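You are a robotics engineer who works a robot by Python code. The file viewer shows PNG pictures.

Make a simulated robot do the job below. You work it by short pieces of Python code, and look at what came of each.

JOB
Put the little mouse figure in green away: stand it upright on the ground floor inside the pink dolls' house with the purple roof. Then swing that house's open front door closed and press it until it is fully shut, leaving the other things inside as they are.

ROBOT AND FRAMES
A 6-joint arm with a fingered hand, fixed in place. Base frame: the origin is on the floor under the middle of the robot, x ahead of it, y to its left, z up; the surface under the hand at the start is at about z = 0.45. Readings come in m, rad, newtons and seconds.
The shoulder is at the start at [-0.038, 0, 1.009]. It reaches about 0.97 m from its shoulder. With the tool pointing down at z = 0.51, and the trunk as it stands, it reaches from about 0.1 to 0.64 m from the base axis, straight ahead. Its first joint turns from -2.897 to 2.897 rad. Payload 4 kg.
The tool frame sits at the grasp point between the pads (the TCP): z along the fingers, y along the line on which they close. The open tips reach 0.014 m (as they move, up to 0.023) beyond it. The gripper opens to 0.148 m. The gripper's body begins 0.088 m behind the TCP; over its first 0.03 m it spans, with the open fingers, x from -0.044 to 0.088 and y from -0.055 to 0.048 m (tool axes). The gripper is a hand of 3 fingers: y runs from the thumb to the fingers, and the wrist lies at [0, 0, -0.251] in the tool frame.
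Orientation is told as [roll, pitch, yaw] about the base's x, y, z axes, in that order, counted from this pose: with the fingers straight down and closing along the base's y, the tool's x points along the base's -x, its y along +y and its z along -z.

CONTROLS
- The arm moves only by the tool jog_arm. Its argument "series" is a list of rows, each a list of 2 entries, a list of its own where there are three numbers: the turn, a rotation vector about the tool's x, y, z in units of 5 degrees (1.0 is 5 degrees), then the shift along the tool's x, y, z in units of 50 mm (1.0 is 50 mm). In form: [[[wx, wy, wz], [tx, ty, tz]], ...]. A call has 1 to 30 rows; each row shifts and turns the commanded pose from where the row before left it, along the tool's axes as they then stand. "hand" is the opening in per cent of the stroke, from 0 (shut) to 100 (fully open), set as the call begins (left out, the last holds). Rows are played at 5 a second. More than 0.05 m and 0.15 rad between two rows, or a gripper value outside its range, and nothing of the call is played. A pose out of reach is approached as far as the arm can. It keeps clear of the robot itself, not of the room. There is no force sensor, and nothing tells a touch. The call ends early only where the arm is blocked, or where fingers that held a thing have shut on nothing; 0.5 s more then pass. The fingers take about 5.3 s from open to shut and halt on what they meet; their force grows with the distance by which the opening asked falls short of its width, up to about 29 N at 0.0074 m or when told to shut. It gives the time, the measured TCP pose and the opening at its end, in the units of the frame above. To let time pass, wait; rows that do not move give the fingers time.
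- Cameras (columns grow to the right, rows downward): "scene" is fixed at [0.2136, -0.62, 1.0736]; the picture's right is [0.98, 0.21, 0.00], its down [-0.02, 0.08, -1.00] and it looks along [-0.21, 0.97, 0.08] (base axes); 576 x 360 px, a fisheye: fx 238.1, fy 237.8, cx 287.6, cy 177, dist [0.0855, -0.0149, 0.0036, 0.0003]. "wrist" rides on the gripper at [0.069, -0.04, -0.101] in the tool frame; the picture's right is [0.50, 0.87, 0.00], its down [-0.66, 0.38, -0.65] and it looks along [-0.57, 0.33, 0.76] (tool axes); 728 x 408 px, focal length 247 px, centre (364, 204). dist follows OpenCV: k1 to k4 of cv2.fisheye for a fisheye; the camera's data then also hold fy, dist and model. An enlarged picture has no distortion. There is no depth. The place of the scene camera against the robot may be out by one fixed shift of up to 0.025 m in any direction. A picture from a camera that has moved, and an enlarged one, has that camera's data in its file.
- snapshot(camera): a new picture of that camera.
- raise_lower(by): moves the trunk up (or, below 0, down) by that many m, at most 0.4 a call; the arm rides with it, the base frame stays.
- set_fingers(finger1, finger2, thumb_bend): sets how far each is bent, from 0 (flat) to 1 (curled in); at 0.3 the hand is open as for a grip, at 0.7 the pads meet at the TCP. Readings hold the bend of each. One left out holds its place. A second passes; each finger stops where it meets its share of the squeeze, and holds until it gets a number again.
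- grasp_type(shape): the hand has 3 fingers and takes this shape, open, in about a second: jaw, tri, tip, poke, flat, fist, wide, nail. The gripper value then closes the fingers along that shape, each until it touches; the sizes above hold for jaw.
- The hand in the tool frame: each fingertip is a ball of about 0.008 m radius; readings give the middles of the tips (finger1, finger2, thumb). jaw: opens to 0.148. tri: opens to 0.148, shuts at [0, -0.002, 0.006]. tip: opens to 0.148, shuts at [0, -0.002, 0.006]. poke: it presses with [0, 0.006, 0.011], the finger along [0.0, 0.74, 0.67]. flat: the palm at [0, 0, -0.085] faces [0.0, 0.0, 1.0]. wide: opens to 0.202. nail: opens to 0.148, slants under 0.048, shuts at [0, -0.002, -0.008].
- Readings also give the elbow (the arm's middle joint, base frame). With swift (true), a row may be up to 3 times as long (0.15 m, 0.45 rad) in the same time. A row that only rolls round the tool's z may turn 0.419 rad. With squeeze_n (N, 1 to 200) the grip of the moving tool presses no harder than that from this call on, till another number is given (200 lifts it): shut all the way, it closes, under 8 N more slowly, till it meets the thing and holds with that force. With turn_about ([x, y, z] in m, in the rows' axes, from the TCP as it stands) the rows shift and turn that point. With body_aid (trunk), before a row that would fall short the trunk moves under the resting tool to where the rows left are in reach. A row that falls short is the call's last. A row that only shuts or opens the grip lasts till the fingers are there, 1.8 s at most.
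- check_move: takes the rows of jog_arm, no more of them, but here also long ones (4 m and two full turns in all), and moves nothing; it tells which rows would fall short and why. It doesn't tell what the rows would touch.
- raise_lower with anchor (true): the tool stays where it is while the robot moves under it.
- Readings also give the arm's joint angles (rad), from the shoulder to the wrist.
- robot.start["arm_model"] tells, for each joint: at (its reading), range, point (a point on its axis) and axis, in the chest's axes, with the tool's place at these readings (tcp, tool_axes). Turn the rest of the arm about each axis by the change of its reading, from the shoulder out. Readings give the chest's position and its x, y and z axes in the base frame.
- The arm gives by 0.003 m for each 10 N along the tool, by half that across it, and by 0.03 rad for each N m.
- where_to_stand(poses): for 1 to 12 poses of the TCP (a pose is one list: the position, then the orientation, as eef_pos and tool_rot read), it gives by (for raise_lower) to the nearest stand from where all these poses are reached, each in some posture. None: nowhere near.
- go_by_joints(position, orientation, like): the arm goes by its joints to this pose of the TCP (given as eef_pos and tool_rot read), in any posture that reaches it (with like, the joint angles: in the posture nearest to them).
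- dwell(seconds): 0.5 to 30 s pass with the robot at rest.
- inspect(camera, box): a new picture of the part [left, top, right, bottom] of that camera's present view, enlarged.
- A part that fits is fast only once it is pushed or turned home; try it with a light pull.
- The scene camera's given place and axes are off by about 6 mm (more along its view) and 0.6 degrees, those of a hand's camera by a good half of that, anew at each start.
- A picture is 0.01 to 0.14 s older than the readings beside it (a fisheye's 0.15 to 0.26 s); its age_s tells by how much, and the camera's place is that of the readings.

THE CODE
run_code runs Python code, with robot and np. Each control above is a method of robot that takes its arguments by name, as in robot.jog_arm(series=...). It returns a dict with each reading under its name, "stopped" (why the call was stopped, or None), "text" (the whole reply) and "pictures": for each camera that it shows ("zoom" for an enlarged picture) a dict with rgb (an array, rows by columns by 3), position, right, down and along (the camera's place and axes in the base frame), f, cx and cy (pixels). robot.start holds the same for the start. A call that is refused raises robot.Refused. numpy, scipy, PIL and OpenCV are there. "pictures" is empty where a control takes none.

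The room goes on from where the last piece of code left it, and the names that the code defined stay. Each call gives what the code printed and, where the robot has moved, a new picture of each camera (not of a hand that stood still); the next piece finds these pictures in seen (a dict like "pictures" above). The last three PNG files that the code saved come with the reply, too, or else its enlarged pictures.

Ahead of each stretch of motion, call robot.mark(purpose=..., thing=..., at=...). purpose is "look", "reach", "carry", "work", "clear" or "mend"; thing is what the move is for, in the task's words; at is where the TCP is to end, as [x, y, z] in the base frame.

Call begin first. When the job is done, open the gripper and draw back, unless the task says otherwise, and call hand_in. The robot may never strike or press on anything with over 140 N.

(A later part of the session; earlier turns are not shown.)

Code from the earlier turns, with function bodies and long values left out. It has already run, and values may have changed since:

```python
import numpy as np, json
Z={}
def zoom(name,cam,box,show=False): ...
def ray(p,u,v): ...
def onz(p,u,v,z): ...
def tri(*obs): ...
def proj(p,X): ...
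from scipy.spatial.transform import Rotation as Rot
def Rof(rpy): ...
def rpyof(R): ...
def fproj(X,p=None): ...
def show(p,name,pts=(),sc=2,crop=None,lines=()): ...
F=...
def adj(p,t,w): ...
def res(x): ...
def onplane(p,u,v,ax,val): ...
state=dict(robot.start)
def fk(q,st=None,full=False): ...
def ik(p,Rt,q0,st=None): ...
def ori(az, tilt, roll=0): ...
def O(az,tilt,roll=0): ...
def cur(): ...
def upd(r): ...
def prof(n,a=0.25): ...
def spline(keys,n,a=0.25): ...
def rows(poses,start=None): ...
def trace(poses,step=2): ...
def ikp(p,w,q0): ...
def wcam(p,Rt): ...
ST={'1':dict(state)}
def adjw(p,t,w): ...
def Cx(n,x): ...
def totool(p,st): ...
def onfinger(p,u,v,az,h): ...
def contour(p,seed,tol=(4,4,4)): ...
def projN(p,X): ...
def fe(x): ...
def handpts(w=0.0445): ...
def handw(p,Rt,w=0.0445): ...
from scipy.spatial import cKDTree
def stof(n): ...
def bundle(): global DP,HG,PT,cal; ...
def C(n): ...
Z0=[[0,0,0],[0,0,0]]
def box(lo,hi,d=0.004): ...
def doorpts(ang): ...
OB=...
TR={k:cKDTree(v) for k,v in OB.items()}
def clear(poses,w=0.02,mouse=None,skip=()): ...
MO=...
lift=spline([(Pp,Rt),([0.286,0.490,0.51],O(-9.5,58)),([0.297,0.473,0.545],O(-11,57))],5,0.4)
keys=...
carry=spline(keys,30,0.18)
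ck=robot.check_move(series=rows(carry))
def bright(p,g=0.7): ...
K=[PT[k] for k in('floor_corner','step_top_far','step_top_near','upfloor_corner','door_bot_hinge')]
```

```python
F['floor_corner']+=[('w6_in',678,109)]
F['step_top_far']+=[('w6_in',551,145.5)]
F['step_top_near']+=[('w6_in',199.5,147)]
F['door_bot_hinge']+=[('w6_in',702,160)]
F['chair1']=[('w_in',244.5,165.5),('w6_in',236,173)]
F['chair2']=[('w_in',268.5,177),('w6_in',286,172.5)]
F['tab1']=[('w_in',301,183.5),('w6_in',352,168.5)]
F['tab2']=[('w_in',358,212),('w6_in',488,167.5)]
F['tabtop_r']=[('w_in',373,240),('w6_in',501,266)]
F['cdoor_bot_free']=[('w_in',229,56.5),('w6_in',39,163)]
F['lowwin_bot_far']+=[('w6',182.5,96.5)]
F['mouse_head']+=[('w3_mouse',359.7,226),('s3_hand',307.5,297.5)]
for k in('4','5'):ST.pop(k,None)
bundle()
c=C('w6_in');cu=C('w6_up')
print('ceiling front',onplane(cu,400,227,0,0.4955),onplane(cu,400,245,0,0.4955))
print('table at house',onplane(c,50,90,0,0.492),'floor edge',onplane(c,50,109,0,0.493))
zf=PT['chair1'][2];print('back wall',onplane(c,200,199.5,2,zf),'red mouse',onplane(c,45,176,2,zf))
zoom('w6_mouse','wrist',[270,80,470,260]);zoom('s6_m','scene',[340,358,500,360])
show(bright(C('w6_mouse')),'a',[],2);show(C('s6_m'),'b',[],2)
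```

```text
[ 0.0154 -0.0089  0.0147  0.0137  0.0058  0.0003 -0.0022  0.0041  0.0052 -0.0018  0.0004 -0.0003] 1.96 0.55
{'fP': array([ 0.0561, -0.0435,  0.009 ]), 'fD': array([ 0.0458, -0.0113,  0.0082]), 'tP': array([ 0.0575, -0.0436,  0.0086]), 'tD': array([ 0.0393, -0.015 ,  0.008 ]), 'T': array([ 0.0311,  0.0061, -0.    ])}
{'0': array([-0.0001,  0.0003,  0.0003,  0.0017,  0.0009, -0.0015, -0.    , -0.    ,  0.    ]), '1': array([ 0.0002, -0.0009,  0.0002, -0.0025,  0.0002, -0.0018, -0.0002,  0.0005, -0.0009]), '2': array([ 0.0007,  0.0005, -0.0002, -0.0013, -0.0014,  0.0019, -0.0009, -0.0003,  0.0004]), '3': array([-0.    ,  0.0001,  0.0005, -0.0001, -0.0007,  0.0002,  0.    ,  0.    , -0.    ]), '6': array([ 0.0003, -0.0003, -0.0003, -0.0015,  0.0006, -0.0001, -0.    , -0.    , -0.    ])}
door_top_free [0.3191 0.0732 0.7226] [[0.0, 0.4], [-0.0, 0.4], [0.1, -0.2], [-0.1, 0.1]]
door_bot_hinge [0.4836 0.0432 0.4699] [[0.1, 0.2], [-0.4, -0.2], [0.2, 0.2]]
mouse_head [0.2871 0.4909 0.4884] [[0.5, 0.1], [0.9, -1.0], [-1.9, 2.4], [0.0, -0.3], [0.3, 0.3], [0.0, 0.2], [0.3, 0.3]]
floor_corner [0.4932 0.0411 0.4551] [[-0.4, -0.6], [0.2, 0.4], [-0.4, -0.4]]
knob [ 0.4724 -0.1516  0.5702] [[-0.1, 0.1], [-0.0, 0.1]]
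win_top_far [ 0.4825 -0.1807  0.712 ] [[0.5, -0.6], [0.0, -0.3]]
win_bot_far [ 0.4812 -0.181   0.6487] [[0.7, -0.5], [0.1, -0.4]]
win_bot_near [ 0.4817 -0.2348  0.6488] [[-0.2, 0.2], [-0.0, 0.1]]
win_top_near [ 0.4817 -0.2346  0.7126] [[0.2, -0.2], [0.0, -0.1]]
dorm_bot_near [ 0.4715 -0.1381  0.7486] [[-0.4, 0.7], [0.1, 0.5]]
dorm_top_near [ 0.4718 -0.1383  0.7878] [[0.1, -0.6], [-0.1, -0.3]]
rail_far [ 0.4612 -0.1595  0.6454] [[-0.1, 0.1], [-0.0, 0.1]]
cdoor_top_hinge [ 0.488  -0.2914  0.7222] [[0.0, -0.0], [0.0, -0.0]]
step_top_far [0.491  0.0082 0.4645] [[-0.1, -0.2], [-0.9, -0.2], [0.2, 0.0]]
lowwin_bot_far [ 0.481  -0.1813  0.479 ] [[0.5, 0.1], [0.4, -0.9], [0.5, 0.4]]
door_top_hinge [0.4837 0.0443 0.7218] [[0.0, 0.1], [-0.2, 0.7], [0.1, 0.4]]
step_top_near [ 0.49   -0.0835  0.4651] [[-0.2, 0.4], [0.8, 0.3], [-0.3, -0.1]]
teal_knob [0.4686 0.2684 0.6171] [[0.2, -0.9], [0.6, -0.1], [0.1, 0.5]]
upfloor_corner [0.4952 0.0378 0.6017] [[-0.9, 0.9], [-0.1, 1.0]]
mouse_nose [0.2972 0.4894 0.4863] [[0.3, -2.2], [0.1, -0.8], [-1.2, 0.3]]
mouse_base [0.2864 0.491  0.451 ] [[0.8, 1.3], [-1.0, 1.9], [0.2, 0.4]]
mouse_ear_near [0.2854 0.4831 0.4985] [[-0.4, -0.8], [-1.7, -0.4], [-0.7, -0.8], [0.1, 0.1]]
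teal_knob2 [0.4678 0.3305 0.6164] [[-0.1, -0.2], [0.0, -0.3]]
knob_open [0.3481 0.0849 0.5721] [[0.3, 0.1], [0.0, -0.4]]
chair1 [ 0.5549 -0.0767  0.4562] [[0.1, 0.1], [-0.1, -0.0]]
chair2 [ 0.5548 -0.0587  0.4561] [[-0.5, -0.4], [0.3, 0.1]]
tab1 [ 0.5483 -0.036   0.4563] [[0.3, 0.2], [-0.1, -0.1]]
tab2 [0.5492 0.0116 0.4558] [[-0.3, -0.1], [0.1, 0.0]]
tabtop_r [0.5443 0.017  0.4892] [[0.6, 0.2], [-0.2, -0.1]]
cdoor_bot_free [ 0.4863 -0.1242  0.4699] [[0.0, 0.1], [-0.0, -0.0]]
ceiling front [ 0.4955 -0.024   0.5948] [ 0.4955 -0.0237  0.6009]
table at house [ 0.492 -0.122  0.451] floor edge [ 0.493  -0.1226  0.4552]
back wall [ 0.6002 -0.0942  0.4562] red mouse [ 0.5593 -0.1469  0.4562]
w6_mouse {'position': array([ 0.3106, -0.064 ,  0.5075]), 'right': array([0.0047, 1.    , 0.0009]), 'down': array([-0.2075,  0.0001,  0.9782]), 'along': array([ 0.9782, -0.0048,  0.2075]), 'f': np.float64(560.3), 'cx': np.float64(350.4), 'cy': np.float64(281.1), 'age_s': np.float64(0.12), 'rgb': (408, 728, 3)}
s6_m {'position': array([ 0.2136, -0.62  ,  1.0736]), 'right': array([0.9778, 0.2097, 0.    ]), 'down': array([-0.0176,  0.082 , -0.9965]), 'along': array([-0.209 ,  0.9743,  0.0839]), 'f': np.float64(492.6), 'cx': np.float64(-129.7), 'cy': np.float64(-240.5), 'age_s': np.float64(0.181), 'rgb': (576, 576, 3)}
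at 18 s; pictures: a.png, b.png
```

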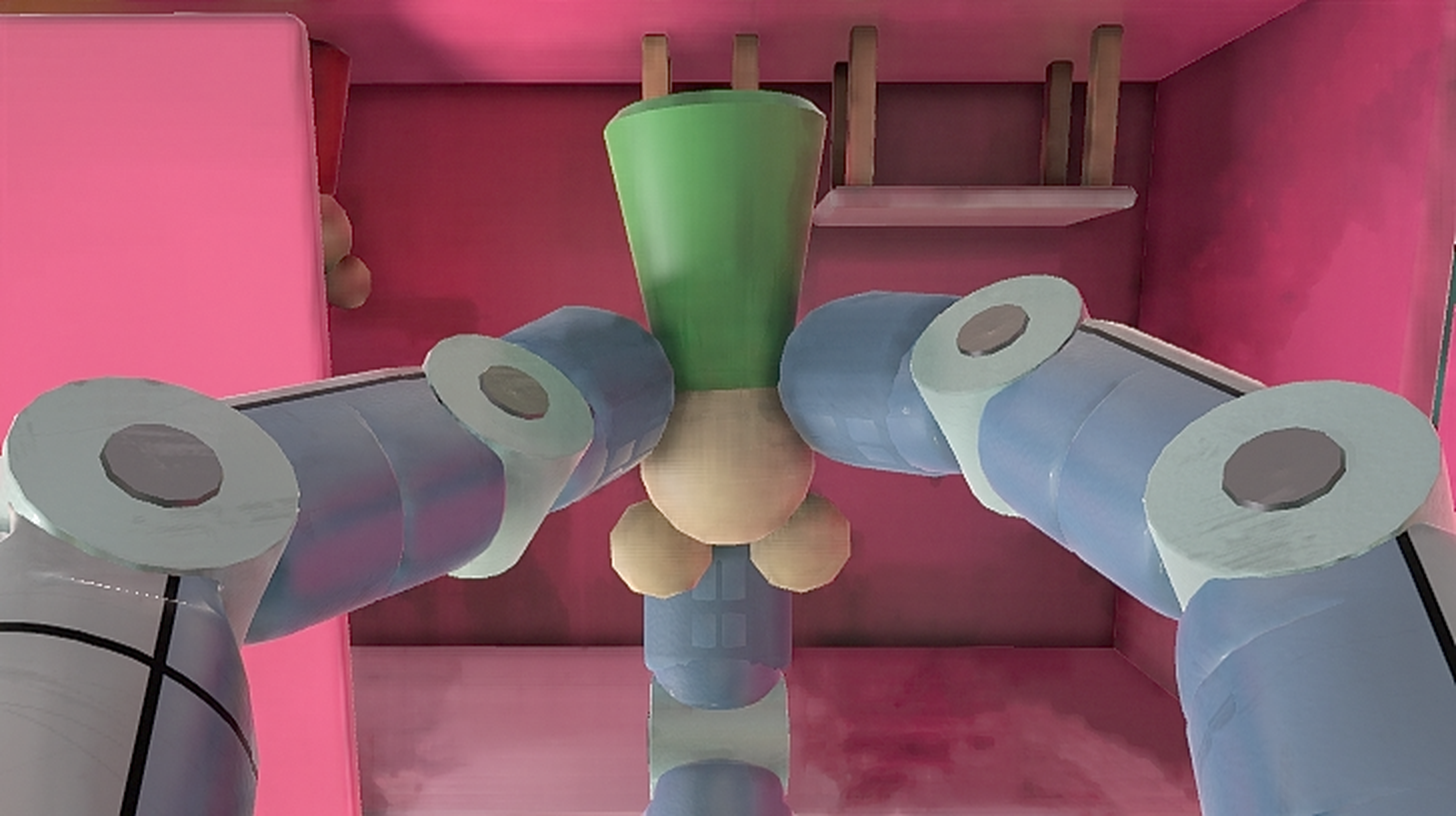

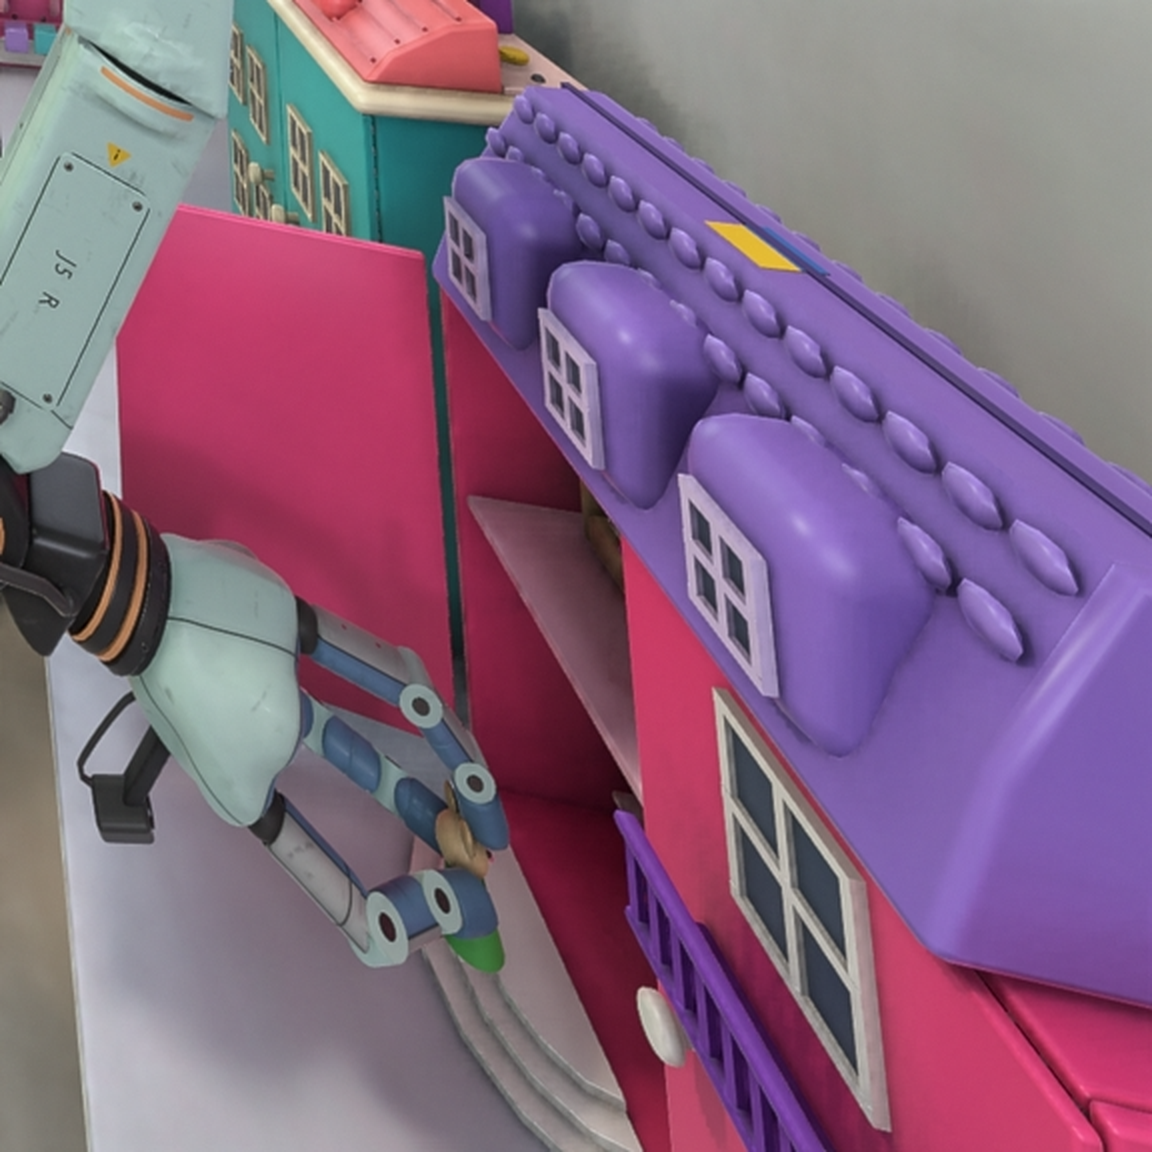

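```python
print('cam housing',onplane(C('s6_m'),51,420.5,1,-0.076),onplane(C('s6_m'),76.5,421.5,1,-0.076))
Rp=Rot.from_euler('x',2,degrees=True).as_matrix()@O(0,60.5)
ppl=np.array([0.520,-0.066,0.4955])
keys=[cur(),([0.485,-0.066,0.5155],Rp),([0.508,-0.066,0.5105],Rp),([0.518,-0.066,0.503],Rp),(ppl,Rp)]
def prof2(n):
    t=(np.arange(n)+0.5)/n;v=np.minimum(np.sin(np.minimum(1,t/0.2)*np.pi/2),(1-t)**1.3*1.8+0.04);return np.cumsum(v)/v.sum()
dense=spline(keys,400,0.001);place=[dense[min(399,int(round(u*400))-1)] for u in prof2(14)]
for p,_ in place:print(p)
OB['steps']=box([.45,-.1,.45],[.491,.025,.465],.002);TR['steps']=cKDTree(OB['steps'])
cl=clear(place,w=0.0,mouse=MO);print(cl)
hz=min(onplane(C('s6_m'),51,420.5,1,-0.076)[2],onplane(C('s6_m'),76.5,421.5,1,-0.076)[2])-(0.5293-0.4955);print('housing bottom at end',hz)
assert hz>0.455 and cl['steps'][0]>0.003 and cl['upfloor'][0]>0.003
robot.mark(purpose='carry',thing='little mouse figure in green',at=ppl.tolist())
r=upd(robot.jog_arm(series=rows(place)))
ST['7']=dict(state)
zoom('w7_mouse','wrist',[270,80,470,260]);zoom('s7_m','scene',[340,358,500,360])
show(bright(C('w7_mouse')),'a',[PT[k] for k in('tab1','tab2','step_top_near','step_top_far')],2);show(C('s7_m'),'b',[],2)
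```

```text
cam housing [ 0.2846 -0.076   0.5074] [ 0.3076 -0.076   0.5118]
[ 0.4422 -0.065   0.5283]
[ 0.4499 -0.0652  0.5254]
[ 0.4601 -0.0655  0.5219]
[ 0.4705 -0.0658  0.5188]
[ 0.4811 -0.066   0.5162]
[ 0.4918 -0.066   0.5144]
[ 0.5008 -0.066   0.5128]
[ 0.5085 -0.066   0.5103]
[ 0.5142 -0.066   0.5072]
[ 0.5176 -0.066   0.5036]
[ 0.5191 -0.066   0.5003]
[ 0.5196 -0.066   0.4978]
[ 0.5199 -0.066   0.4962]
[ 0.52   -0.066   0.4955]
{'door': (0.0524, 13), 'cdoor': (0.0084, 13), 'roof': (0.1207, 0), 'upfloor': (0.0029, 6), 'wall': (0.0512, 13), 'table': (0.0088, 13), 'steps': (0.0087, 6), 'teal': (0.1186, 8), 'furn': (0.0096, 13)}
housing bottom at end 0.47359999999999997
Traceback (most recent call last):
  File "code32", line 12, in <module>
    assert hz>0.455 and cl['steps'][0]>0.003 and cl['upfloor'][0]>0.003
           ^^^^^^^^^^^^^^^^^^^^^^^^^^^^^^^^^^^^^^^^^^^^^^^^^^^^^^^^^^^^
AssertionError
at 18 s; pictures: none, as the robot has not moved
```

```python
cs6=totool(C('s6_m'),ST['6']);cw6=totool(C('w6_mouse'),ST['6'])
print('top PIP',onfinger(cs6,210.5,353,150,0.009),'rim',onfinger(cs6,221,353,150,0.009),'DIP',onfinger(cs6,237.5,392,150,0.008))
print('f1 PIP',onfinger(cw6,642,234,30,0.009),'thumb PIP',onfinger(cw6,81,232,270,0.009))
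def handpts(w=0.0445):
    out=[];k=(w-0.0445)/2
    for az,pip,dip in((30,0.056,0.046),(150,0.056,0.046),(270,0.0575,0.0393)):
        e=np.array([np.cos(np.radians(az)),np.sin(np.radians(az)),0]);z=np.array([0,0,1.])
        J=[0.025*e-0.135*z,0.037*e-0.09*z,(pip+0.6*k)*e-0.0435*z,(dip+0.85*k)*e-0.013*z,(0.030+k)*e+0.006*z]
        for a,b,ra,rb in zip(J[:-1],J[1:],(.012,.012,.0105,.0095),(.012,.0105,.0095,.0085)):
            for t in np.linspace(0,1,8): out.append([*(a+(b-a)*t),ra+(rb-ra)*t])
    out.append([0.0735,-0.0425,-0.108,0.016]);out.append([0.05,-0.029,-0.112,0.01]);out.append([0.065,-0.038,-0.128,0.005])
    for zz in np.arange(-0.125,-0.24,-0.015): out.append([0,0,zz,0.036])
    out.append([0,0,-0.251,0.06])
    return np.array(out)
ppl=np.array([0.519,-0.057,0.4955])
keys=[cur(),([0.485,-0.059,0.514],Rp),([0.507,-0.057,0.5095],Rp),([0.517,-0.057,0.503],Rp),(ppl,Rp)]
dense=spline(keys,400,0.001);place=[dense[min(399,int(round(u*400))-1)] for u in prof2(14)]
print(clear(dense[::10],w=0.015,mouse=MO));print(clear([(ppl,Rp)],w=0.042))
```

```text
top PIP [ 0.0486 -0.0418] rim [ 0.0543 -0.0351] DIP [ 0.0337 -0.0104]
f1 PIP [ 0.0469 -0.0407] thumb PIP [ 0.0484 -0.0413]
{'door': (0.0493, 39), 'cdoor': (0.0186, 39), 'roof': (0.1253, 29), 'upfloor': (0.011, 32), 'wall': (0.048, 39), 'table': (0.011, 39), 'steps': (0.0071, 28), 'teal': (0.1157, 34), 'furn': (0.0072, 39)}
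{'door': (0.0425, 0), 'cdoor': (0.0134, 0), 'roof': (0.136, 0), 'upfloor': (0.0158, 0), 'wall': (0.0416, 0), 'table': (0.0089, 0), 'steps': (0.01, 0), 'teal': (0.1086, 0), 'furn': (0.003, 0)}
at 18 s; pictures: none, as the robot has not moved
```

```python
robot.mark(purpose='carry',thing='little mouse figure in green',at=ppl.tolist())
r=upd(robot.jog_arm(series=rows(place)))
ST['7']=dict(state)
zoom('w7_mouse','wrist',[270,80,470,260]);zoom('s7_m','scene',[340,358,500,360]);zoom('w7_base','wrist',[310,75,430,140])
show(bright(C('w7_mouse')),'a',[PT[k] for k in('tab1','tab2','step_top_near','step_top_far')],2);show(C('s7_m'),'b',[],2);show(bright(C('w7_base')),'c',[],2)
```

```text
time: 21.1
eef_pos: [0.5191, -0.0537, 0.4965]
tool_rot: [0.75, -0.829, -0.882]
grip_width: 0.0149
shape: jaw
bend: [0.65, 0.66, 0.66]
fingertips: [[0.0136, 0.0087, 0.0058], [-0.0139, 0.008, 0.0064], [0.0001, -0.0147, 0.006]]
joint angles: [0.147, 1.391, 0.0, 1.754, -0.166, -1.251, -1.016]
elbow: [0.3295, -0.0595, 0.9652]
joints allow a turn about the tool's z of: [4.014, -1.92]
trunk travel left (down, up): [-0.158, 0.159]
chest position: [-0.0671, -0.0, 1.0148]
chest axes: [[0.9812, 0.0, -0.1932], [0.0, 1.0, 0.0], [0.1932, 0.0, 0.9812]]
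w7_mouse {'position': array([ 0.3903, -0.0567,  0.4754]), 'right': array([-0.0047,  0.9995,  0.0304]), 'down': array([-0.1945, -0.0308,  0.9804]), 'along': array([ 0.9809, -0.0013,  0.1945]), 'f': np.float64(560.3), 'cx': np.float64(350.4), 'cy': np.float64(281.1), 'age_s': np.float64(0.123), 'rgb': (408, 728, 3)}
s7_m {'position': array([ 0.2136, -0.62  ,  1.0736]), 'right': array([0.9778, 0.2097, 0.    ]), 'down': array([-0.0176,  0.082 , -0.9965]), 'along': array([-0.209 ,  0.9743,  0.0839]), 'f': np.float64(492.6), 'cx': np.float64(-129.7), 'cy': np.float64(-240.5), 'age_s': np.float64(0.184), 'rgb': (576, 576, 3)}
w7_base {'position': array([ 0.3903, -0.0567,  0.4754]), 'right': array([-0.0047,  0.9995,  0.0304]), 'down': array([-0.1945, -0.0308,  0.9804]), 'along': array([ 0.9809, -0.0013,  0.1945]), 'f': np.float64(1499.7), 'cx': np.float64(327.6), 'cy': np.float64(789.4), 'age_s': np.float64(0.123), 'rgb': (408, 728, 3)}
at 21 s; pictures: scene, wrist, a.png, b.png, c.png
```

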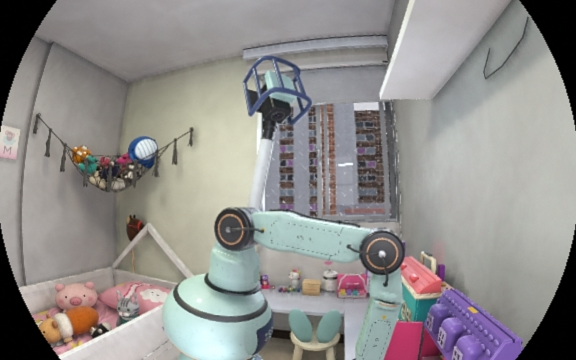

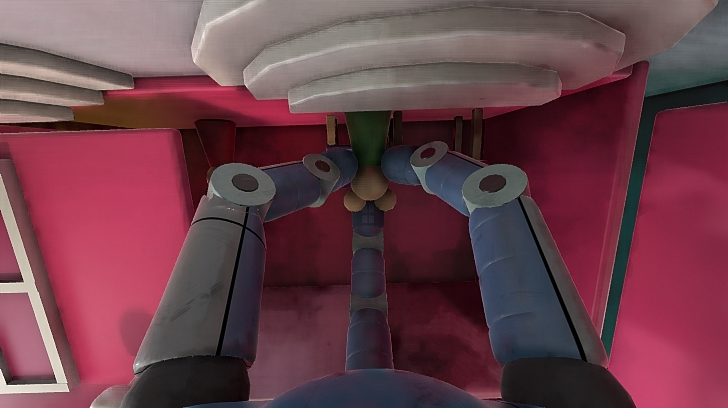

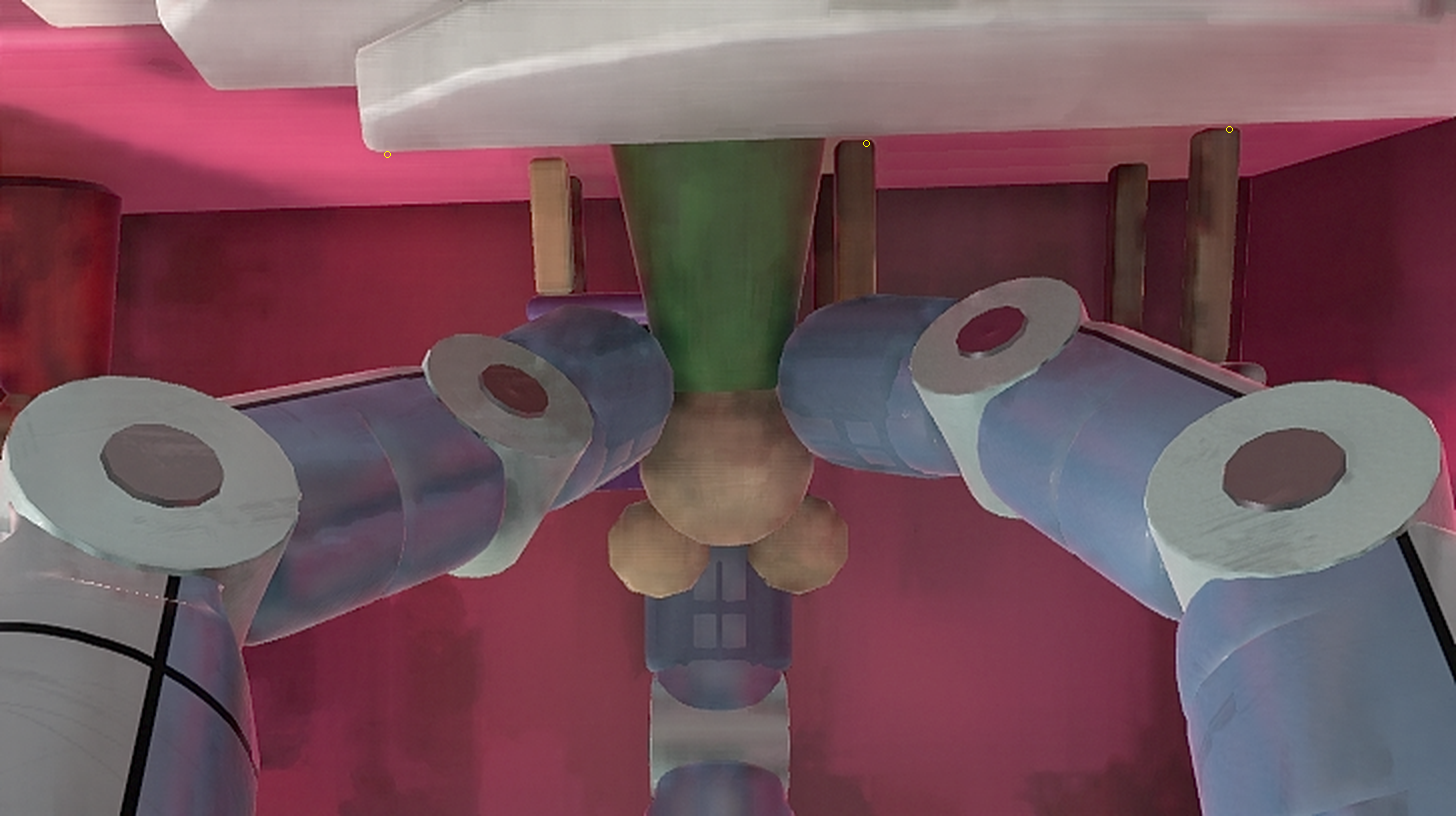

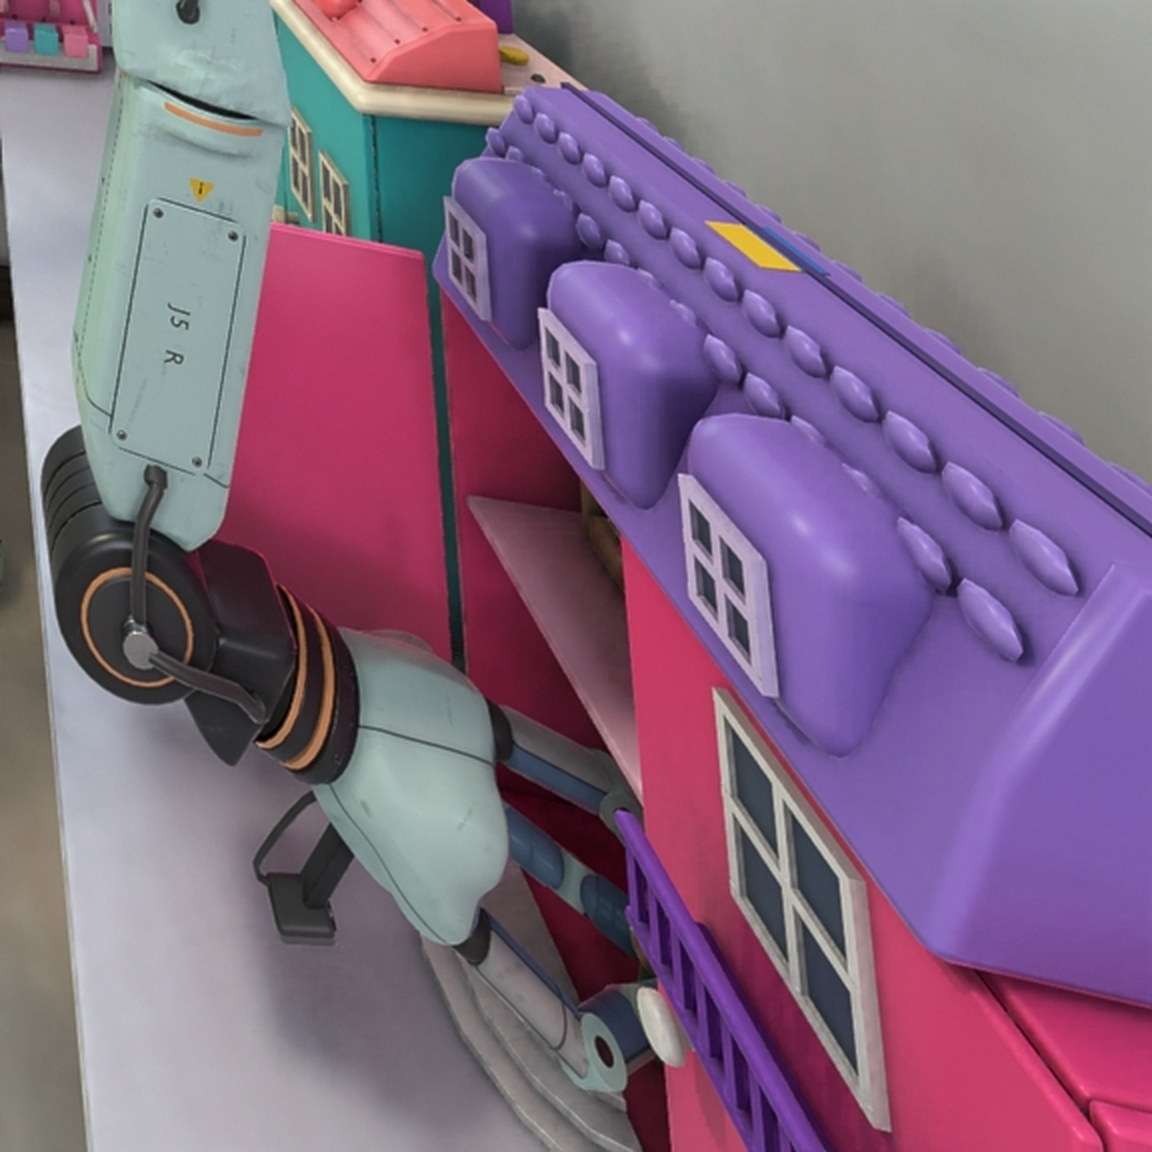

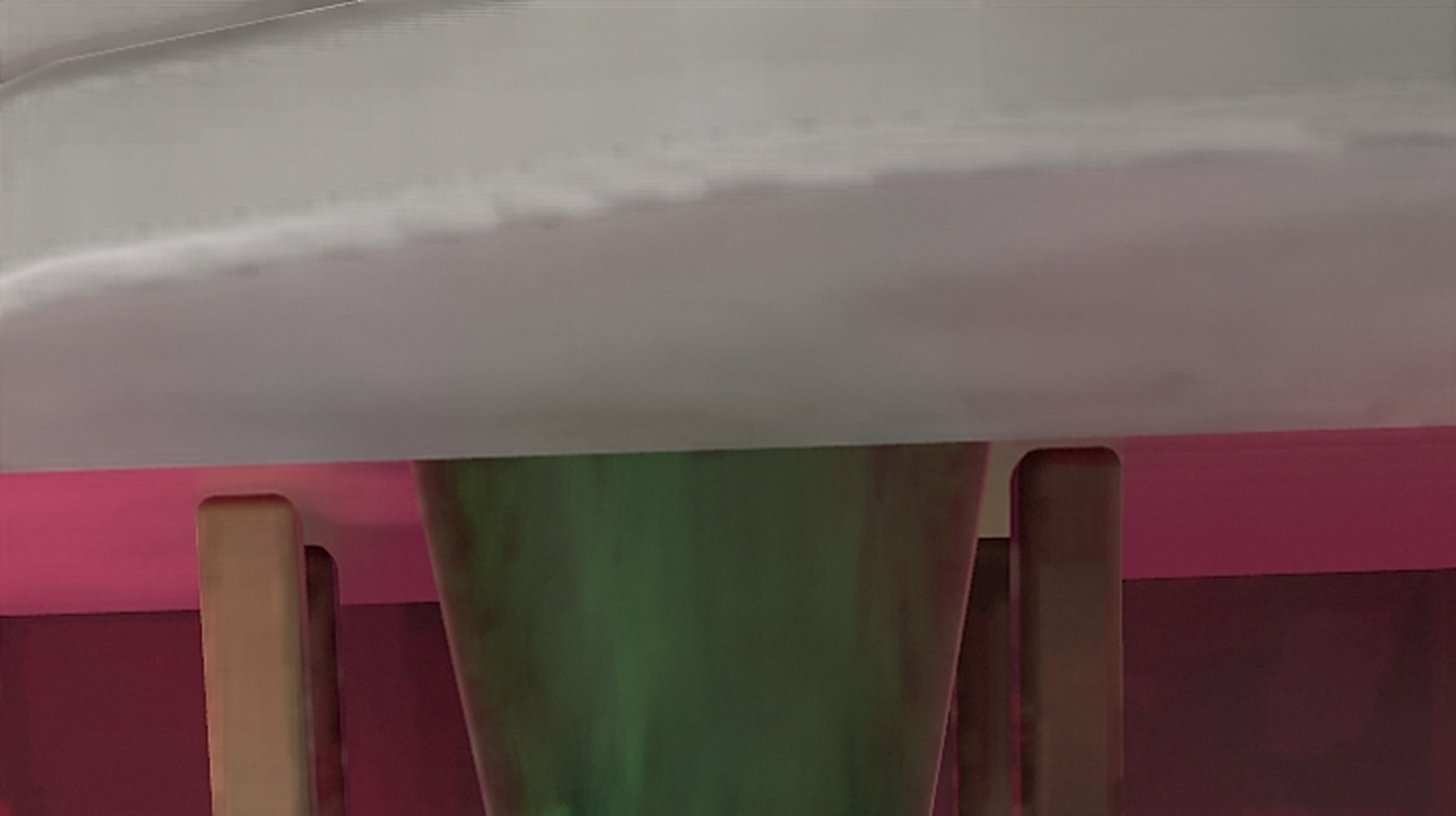

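```python
c=C('w7_mouse')
print('legs',onplane(c,274,79,0,0.554),onplane(c,428,70,0,0.548),onplane(c,608,64,0,0.548))
c3=C('w3_mouse');print('rear foot edge on table',onplane(c3,360,40.5,0,0.2868-0.0108))
Pp,Rt=cur()
print('rear foot edge now',onplane(c,358,45,0,Pp[0]+0.0035-0.0108))
print('head now',onplane(c,363,230,0,Pp[0]+0.004),'head on table',onplane(c3,359.7,226,0,0.287))
```

```text
legs [ 0.554  -0.0782  0.456 ] [ 0.548  -0.0374  0.4558] [0.548  0.0094 0.4557]
rear foot edge on table [0.276  0.4923 0.4512]
rear foot edge now [ 0.5118 -0.0563  0.4566]
head now [ 0.5231 -0.0559  0.4942] head on table [0.287  0.4909 0.4883]
at 21 s; pictures: none, as the robot has not moved
```

```python
Pp,Rt=cur()
robot.mark(purpose='clear',thing='little mouse figure in green',at=[0.44,-0.052,0.535])
r=upd(robot.jog_arm(series=rows([(Pp-[0,0,0.0007],Rt)])+[Z0]*4,hand=26))
zoom('w8_mouse','wrist',[270,80,470,260]);show(bright(C('w8_mouse')),'a',[],2)
```

```text
time: 22.9
eef_pos: [0.518, -0.0558, 0.4946]
tool_rot: [0.75, -0.829, -0.882]
grip_width: 0.039
shape: jaw
bend: [0.6, 0.59, 0.6]
fingertips: [[0.0233, 0.0142, 0.006], [-0.0238, 0.0146, 0.006], [-0.0005, -0.0268, 0.0061]]
joint angles: [0.147, 1.393, 0.0, 1.751, -0.166, -1.251, -1.016]
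elbow: [0.3322, -0.0527, 0.9649]
joints allow a turn about the tool's z of: [4.014, -1.92]
trunk travel left (down, up): [-0.158, 0.159]
chest position: [-0.0671, -0.0, 1.0148]
chest axes: [[0.9812, 0.0, -0.1932], [0.0, 1.0, 0.0], [0.1932, 0.0, 0.9812]]
w8_mouse {'position': array([ 0.3898, -0.0563,  0.476 ]), 'right': array([-0.0042,  0.9995,  0.0318]), 'down': array([-0.1921, -0.032 ,  0.9808]), 'along': array([ 0.9814, -0.002 ,  0.1921]), 'f': np.float64(560.3), 'cx': np.float64(350.4), 'cy': np.float64(281.1), 'age_s': np.float64(0.125), 'rgb': (408, 728, 3)}
at 23 s; pictures: scene, wrist, a.png
```

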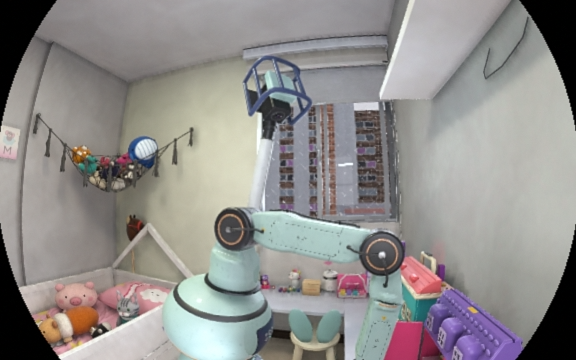

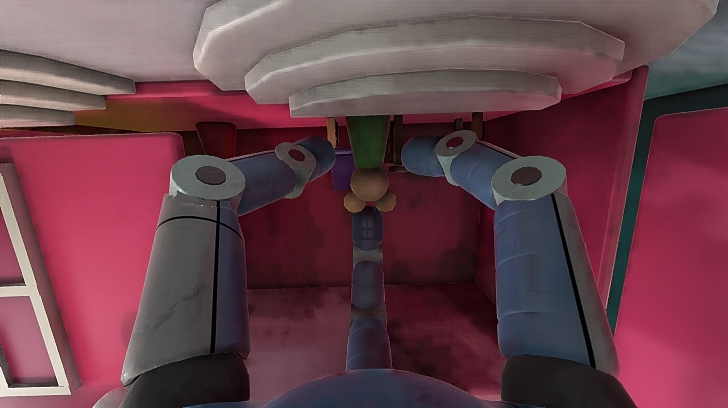

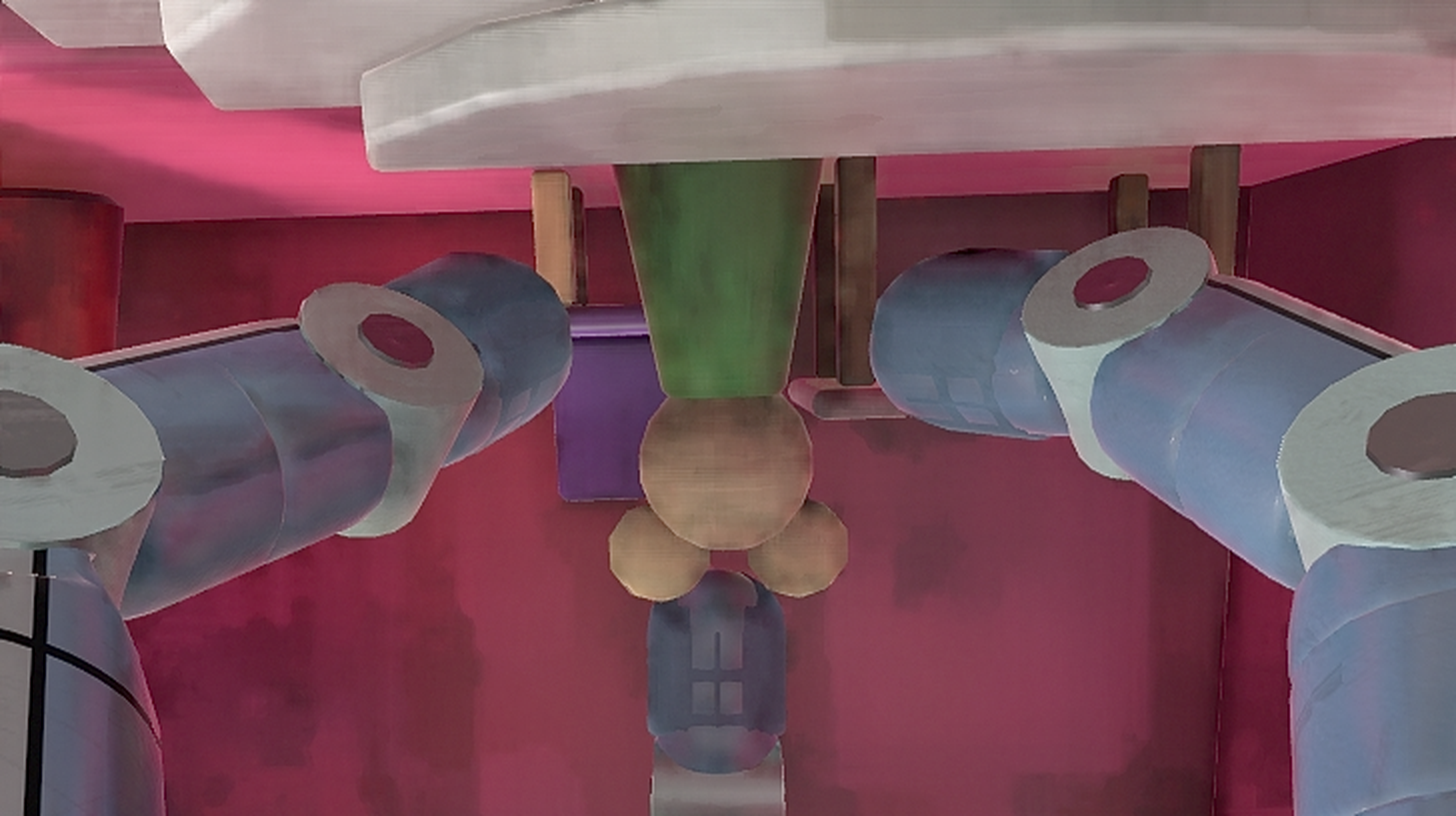

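```python
Pp,Rt=cur()
keys=[(Pp,Rt),(Pp-0.025*Rt[:,2],Rt),(Pp-0.05*Rt[:,2],Rt),([0.435,-0.053,0.54],O(-2,58))]
dense=spline(keys,400,0.001);u=prof(9,0.5);back=[dense[min(399,int(round(x*400))-1)] for x in u]
MS=np.array([[0.5228,-0.0555,0.494,0.0102],[0.5228,-0.0635,0.504,0.006],[0.5228,-0.0475,0.504,0.006]])
dm=min((np.linalg.norm(X[:,None]-MS[None,:,:3],axis=2)-rr[:,None]-MS[None,:,3]).min() for X,rr in [handw(p,Rr,0.039) for p,Rr in dense[::5]])
cl=clear(dense[::5],w=0.039);print(cl,dm)
assert dm>0.003 and cl['upfloor'][0]>0.004
r=upd(robot.jog_arm(series=rows(back)))
Z['w9']=r['pictures'].get('wrist')
zoom('w9_in','wrist',[260,20,550,180]);show(bright(C('w9_in')),'a',[PT[k] for k in('tab1','tab2','chair1','chair2')],2)
```

```text
{'door': (0.0424, 0), 'cdoor': (0.0155, 0), 'roof': (0.1104, 79), 'upfloor': (0.0097, 21), 'wall': (0.0417, 0), 'table': (0.0086, 0), 'steps': (0.0094, 0), 'teal': (0.1083, 0), 'furn': (0.0033, 0)} 0.0036104458106685205
time: 25.2
eef_pos: [0.4356, -0.0531, 0.5395]
tool_rot: [0.674, -0.819, -0.859]
grip_width: 0.039
shape: jaw
bend: [0.6, 0.59, 0.6]
fingertips: [[0.0233, 0.0142, 0.006], [-0.0238, 0.0146, 0.006], [-0.0005, -0.0268, 0.0061]]
joint angles: [0.147, 1.292, 0.0, 2.089, -0.115, -1.442, -1.065]
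elbow: [0.3339, -0.055, 1.0001]
joints allow a turn about the tool's z of: [4.014, -1.92]
trunk travel left (down, up): [-0.158, 0.159]
chest position: [-0.0671, -0.0, 1.0148]
chest axes: [[0.9812, 0.0, -0.1932], [0.0, 1.0, 0.0], [0.1932, 0.0, 0.9812]]
w9_in {'position': array([ 0.3067, -0.0508,  0.5267]), 'right': array([0.0307, 0.9995, 0.0054]), 'down': array([-0.1502, -0.0007,  0.9886]), 'along': array([ 0.9881, -0.0311,  0.1501]), 'f': np.float64(620.6), 'cx': np.float64(261.1), 'cy': np.float64(465.1), 'age_s': np.float64(0.111), 'rgb': (408, 728, 3)}
at 25 s; pictures: scene, wrist, a.png
```

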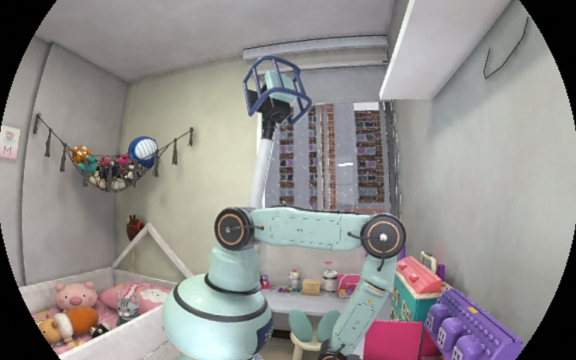

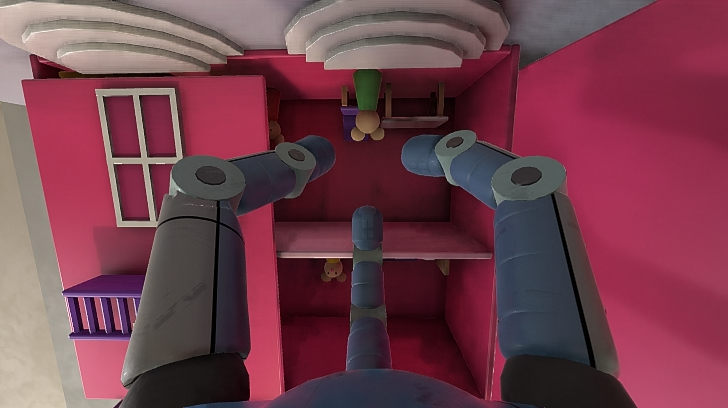

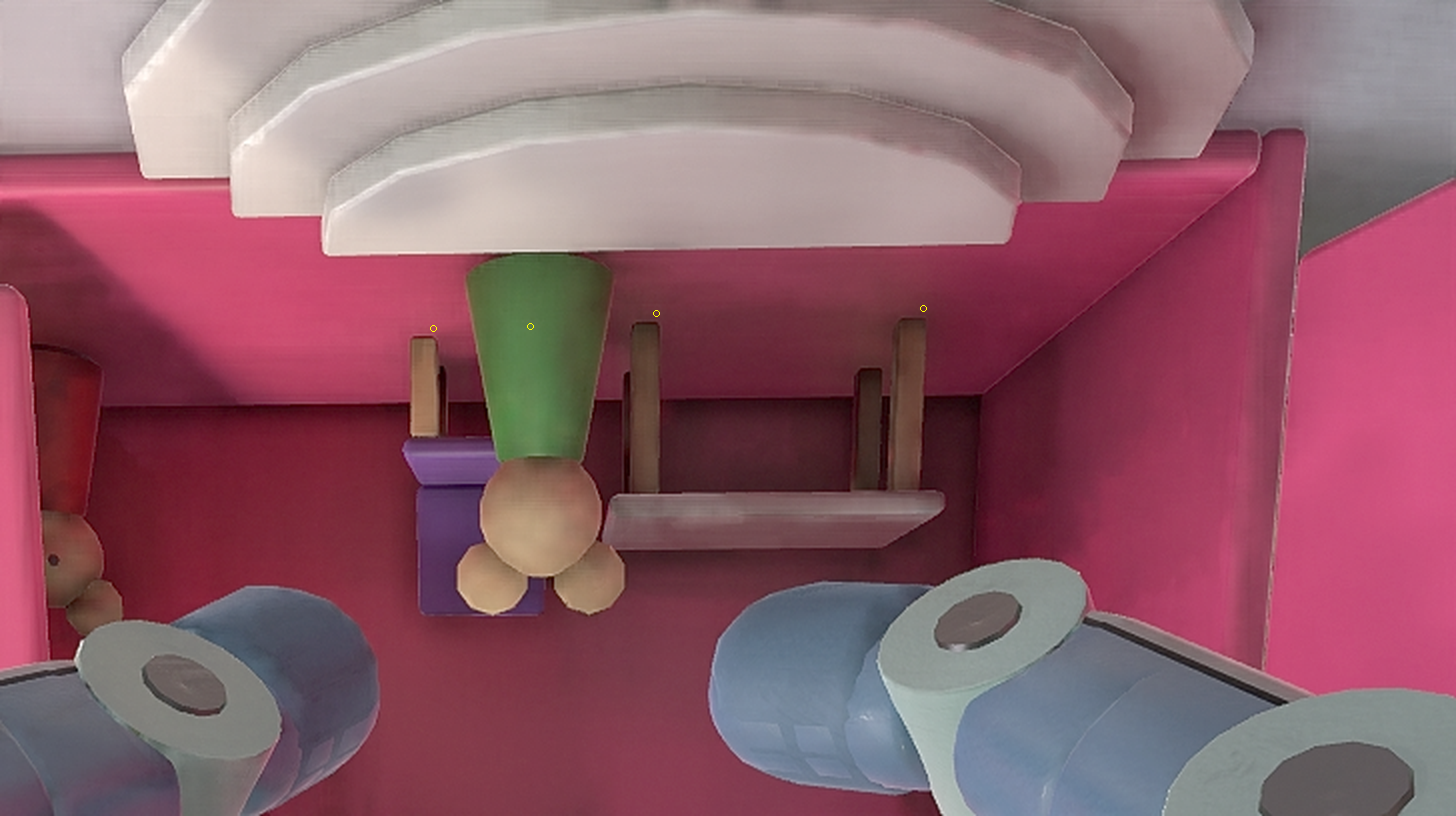

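```python
HO=np.array([0.4852,0.0475]);A0=99.8
TIPS=np.array([[0.007,0.004,0.006],[-0.007,0.004,0.006],[0,-0.008,0.006]])
def doorpose(a,gap=0.0,s_=0.148,z=0.68):
    ar=np.radians(a);es=np.array([-np.sin(ar),-np.cos(ar),0]);en=np.array([-np.cos(ar),np.sin(ar),0])
    Rr=O(-0.72*a,70-8*a/A0);lead=(-(TIPS@Rr.T)@en).max()+0.008
    return np.r_[HO,z]+es*s_+en*(lead+gap),Rr
pre=doorpose(A0,0.012)
keys=[cur(),([0.34,-0.02,0.575],O(-26,50)),([0.275,0.055,0.62],O(-52,50)),([0.29,0.112,0.662],O(-66,57)),pre]
go=spline(keys,18,0.25);trace(go,2);print(pre[0],clear(spline(keys,80)[:70],w=0.039));print(clear(go,w=0.0))
sw=[doorpose(a) for a in np.linspace(A0,0,11)]
q=np.array(state['joint angles'])
for p,Rr in go+sw:
    q,e=ik(p,Rr,q)
print(q,e,clear(sw,w=0.0,skip=('door',)))
for a in(99.8,70,40,10,0):
    X,rr=handw(*doorpose(a),0.0);D=doorpts(a);D=D[D[:,2]<0.649];print(a,doorpose(a)[0],(cKDTree(D).query(X)[0]-rr).min())
print(robot.check_move(series=rows(go+sw))['text'])
```

```text
0 [ 0.432  -0.0521  0.5408] [ 0.1338  1.2899  0.      2.1033 -0.0882 -1.447  -1.0566] 0.0 wrist [ 0.221  -0.0429  0.6758]
2 [ 0.4054 -0.0449  0.5504] [ 0.0448  1.2617  0.      2.1963  0.086  -1.468  -0.9787] 0.0 wrist [ 0.2025 -0.0133  0.694 ]
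4 [ 0.3658 -0.0317  0.565 ] [-0.1184  1.2186  0.      2.3052  0.3637 -1.4432 -0.8233] 0.0 wrist [0.1796 0.032  0.7201]
6 [ 0.3277 -0.0129  0.58  ] [-0.3159  1.169   0.      2.3706  0.66   -1.3361 -0.656 ] 0.0 wrist [0.1624 0.0809 0.7434]
8 [0.2956 0.0141 0.5965] [-0.5243  1.1065  0.      2.3788  0.9794 -1.1683 -0.5574] 0.0 wrist [0.1531 0.1357 0.7629]
10 [0.2757 0.052  0.6182] [-0.7097  1.0334  0.      2.3105  1.3717 -1.0267 -0.6305] 0.0 wrist [0.156  0.2013 0.78  ]
12 [0.2755 0.0967 0.6465] [-0.8254  0.9827  0.      2.1513  1.7903 -1.0464 -0.8597] 0.0 wrist [0.178  0.2743 0.794 ]
14 [0.3053 0.1124 0.6692] [-0.8052  0.9767  0.      1.982   1.9775 -1.1723 -1.033 ] 0.0 wrist [0.226  0.3114 0.7992]
16 [0.3392 0.1022 0.6788] [-0.7386  0.9856  0.      1.8854  1.9954 -1.2453 -1.1155] 0.0 wrist [0.269  0.3112 0.798 ]
17 [0.3441 0.1003 0.68  ] [-0.7288  0.9875  0.      1.8717  1.9959 -1.2549 -1.1265] 0.0 wrist [0.2752 0.3106 0.7977]
max step 0.027187064329903494 0.095877890335659
[0.3441 0.1003 0.68  ] {'door': (0.0078, 69), 'cdoor': (0.0616, 0), 'roof': (0.1103, 4), 'upfloor': (0.038, 0), 'wall': (0.0797, 0), 'table': (0.0595, 0), 'steps': (0.0535, 0), 'teal': (0.1021, 69), 'furn': (0.0959, 0)}
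{'door': (0.012, 17), 'cdoor': (0.0732, 0), 'roof': (0.1215, 0), 'upfloor': (0.0534, 0), 'wall': (0.0906, 0), 'table': (0.0615, 0), 'steps': (0.0624, 0), 'teal': (0.0854, 17), 'furn': (0.1027, 0)}
[ 0.3107  1.0269  0.      2.2572 -0.3068 -1.5519 -1.0907] 1.843977871831886e-08 {'cdoor': (0.0115, 10), 'roof': (0.0018, 10), 'upfloor': (0.0668, 10), 'wall': (0.1113, 10), 'table': (0.1712, 10), 'steps': (0.1892, 10), 'teal': (0.0874, 0), 'furn': (0.1719, 10)}
99.8 [0.3421 0.0885 0.68  ] 0.017155748390183127
70 [0.3405 0.0123 0.68  ] 0.0168217362166886
40 [ 0.3774 -0.0552  0.68  ] 0.01638700947555046
10 [ 0.4433 -0.0954  0.68  ] 0.015483929440430972
0 [ 0.4688 -0.1005  0.68  ] 0.015032257212423522
every row is in reach
fingertips at the last pose, as now bent (base frame): [[0.47, -0.077, 0.666], [0.484, -0.101, 0.705], [0.47, -0.125, 0.666]]
at 25 s; pictures: scene, wrist
```

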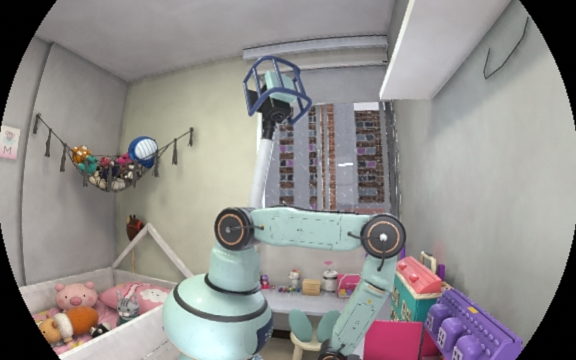

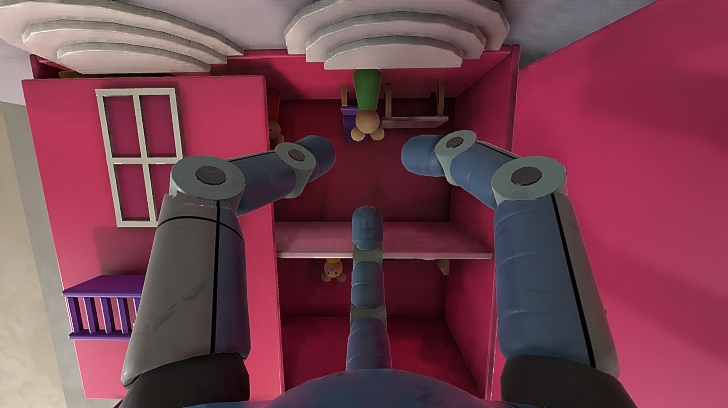

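```python
print('eave far corner',tri((C('s1_house'),251.5,156),(C('w_dorm'),621,136)))
ev=tri((C('s1_house'),251.5,156),(C('w_dorm'),621,136))[0]
for xx in(0.474,0.478,0.482): print(xx,onplane(C('s1_house'),400,359,0,xx),onplane(C('w_dorm'),320,38,0,xx))
```

```text
eave far corner (array([0.4789, 0.0192, 0.7263]), [0.0008, 0.0008])
0.474 [ 0.474  -0.172   0.7336] [ 0.474  -0.0914  0.7305]
0.478 [ 0.478  -0.1645  0.7278] [ 0.478  -0.0886  0.7275]
0.482 [ 0.482  -0.1571  0.722 ] [ 0.482  -0.0859  0.7246]
at 25 s; pictures: none, as the robot has not moved
```

```python
OB['roof']=np.r_[box([.478,-.28,.722],[.49,.03,.75],.002),box([.47,-.28,.745],[.48,.03,.80],.002)];TR['roof']=cKDTree(OB['roof'])
ZP=0.675
print(clear([doorpose(0,-0.003,z=ZP)],w=0.0,skip=('door',)))
pre=doorpose(A0,0.014,z=ZP)
keys=[cur(),([0.34,-0.022,0.575],O(-26,50)),([0.272,0.055,0.62],O(-52,50)),([0.287,0.114,0.66],O(-66,57)),pre]
go=spline(keys,17,0.25);print(clear(spline(keys,80),w=0.0))
robot.mark(purpose='reach',thing="the dolls' house's open front door",at=pre[0].tolist())
r=upd(robot.jog_arm(series=rows(go),hand=0,squeeze_n=200));print(pre[0],rpyof(pre[1]))
zoom('sa_door','scene',[330,300,440,360]);show(C('sa_door'),'a',[PT['door_top_free'],PT['door_top_hinge']],2)
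```

```text
{'cdoor': (0.01, 0), 'roof': (0.0088, 0), 'upfloor': (0.0611, 0), 'wall': (0.11, 0), 'table': (0.1662, 0), 'steps': (0.1834, 0), 'teal': (0.1668, 0), 'furn': (0.1661, 0)}
{'door': (0.0128, 76), 'cdoor': (0.0703, 0), 'roof': (0.1249, 0), 'upfloor': (0.0509, 0), 'wall': (0.0892, 0), 'table': (0.0595, 0), 'steps': (0.0606, 0), 'teal': (0.085, 79), 'furn': (0.099, 0)}
time: 29.0
eef_pos: [0.3451, 0.102, 0.6746]
tool_rot: [0.762, -0.872, -2.145]
grip_width: 0.0
shape: jaw
bend: [0.7, 0.7, 0.7]
fingertips: [[0.0063, 0.0038, 0.0065], [-0.0064, 0.0048, 0.0066], [0.0001, -0.0074, 0.0057]]
joint angles: [-0.731, 1.005, 0.0, 1.857, 1.993, -1.258, -1.122]
elbow: [0.2368, 0.2257, 1.127]
joints allow a turn about the tool's z of: [4.014, -1.745]
trunk travel left (down, up): [-0.158, 0.159]
chest position: [-0.067, 0.0001, 1.0148]
chest axes: [[0.9811, 0.0, -0.1933], [0.0, 1.0, -0.0001], [0.1933, 0.0001, 0.9811]]
[0.3445 0.1023 0.675 ] [ 0.7547 -0.8705 -2.1422]
sa_door {'position': array([ 0.2136, -0.62  ,  1.0736]), 'right': array([0.9778, 0.2097, 0.    ]), 'down': array([-0.0176,  0.082 , -0.9965]), 'along': array([-0.209 ,  0.9743,  0.0839]), 'f': np.float64(846.5), 'cx': np.float64(-163.5), 'cy': np.float64(-393.3), 'age_s': np.float64(0.176), 'rgb': (576, 576, 3)}
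at 29 s; pictures: scene, wrist, a.png
```

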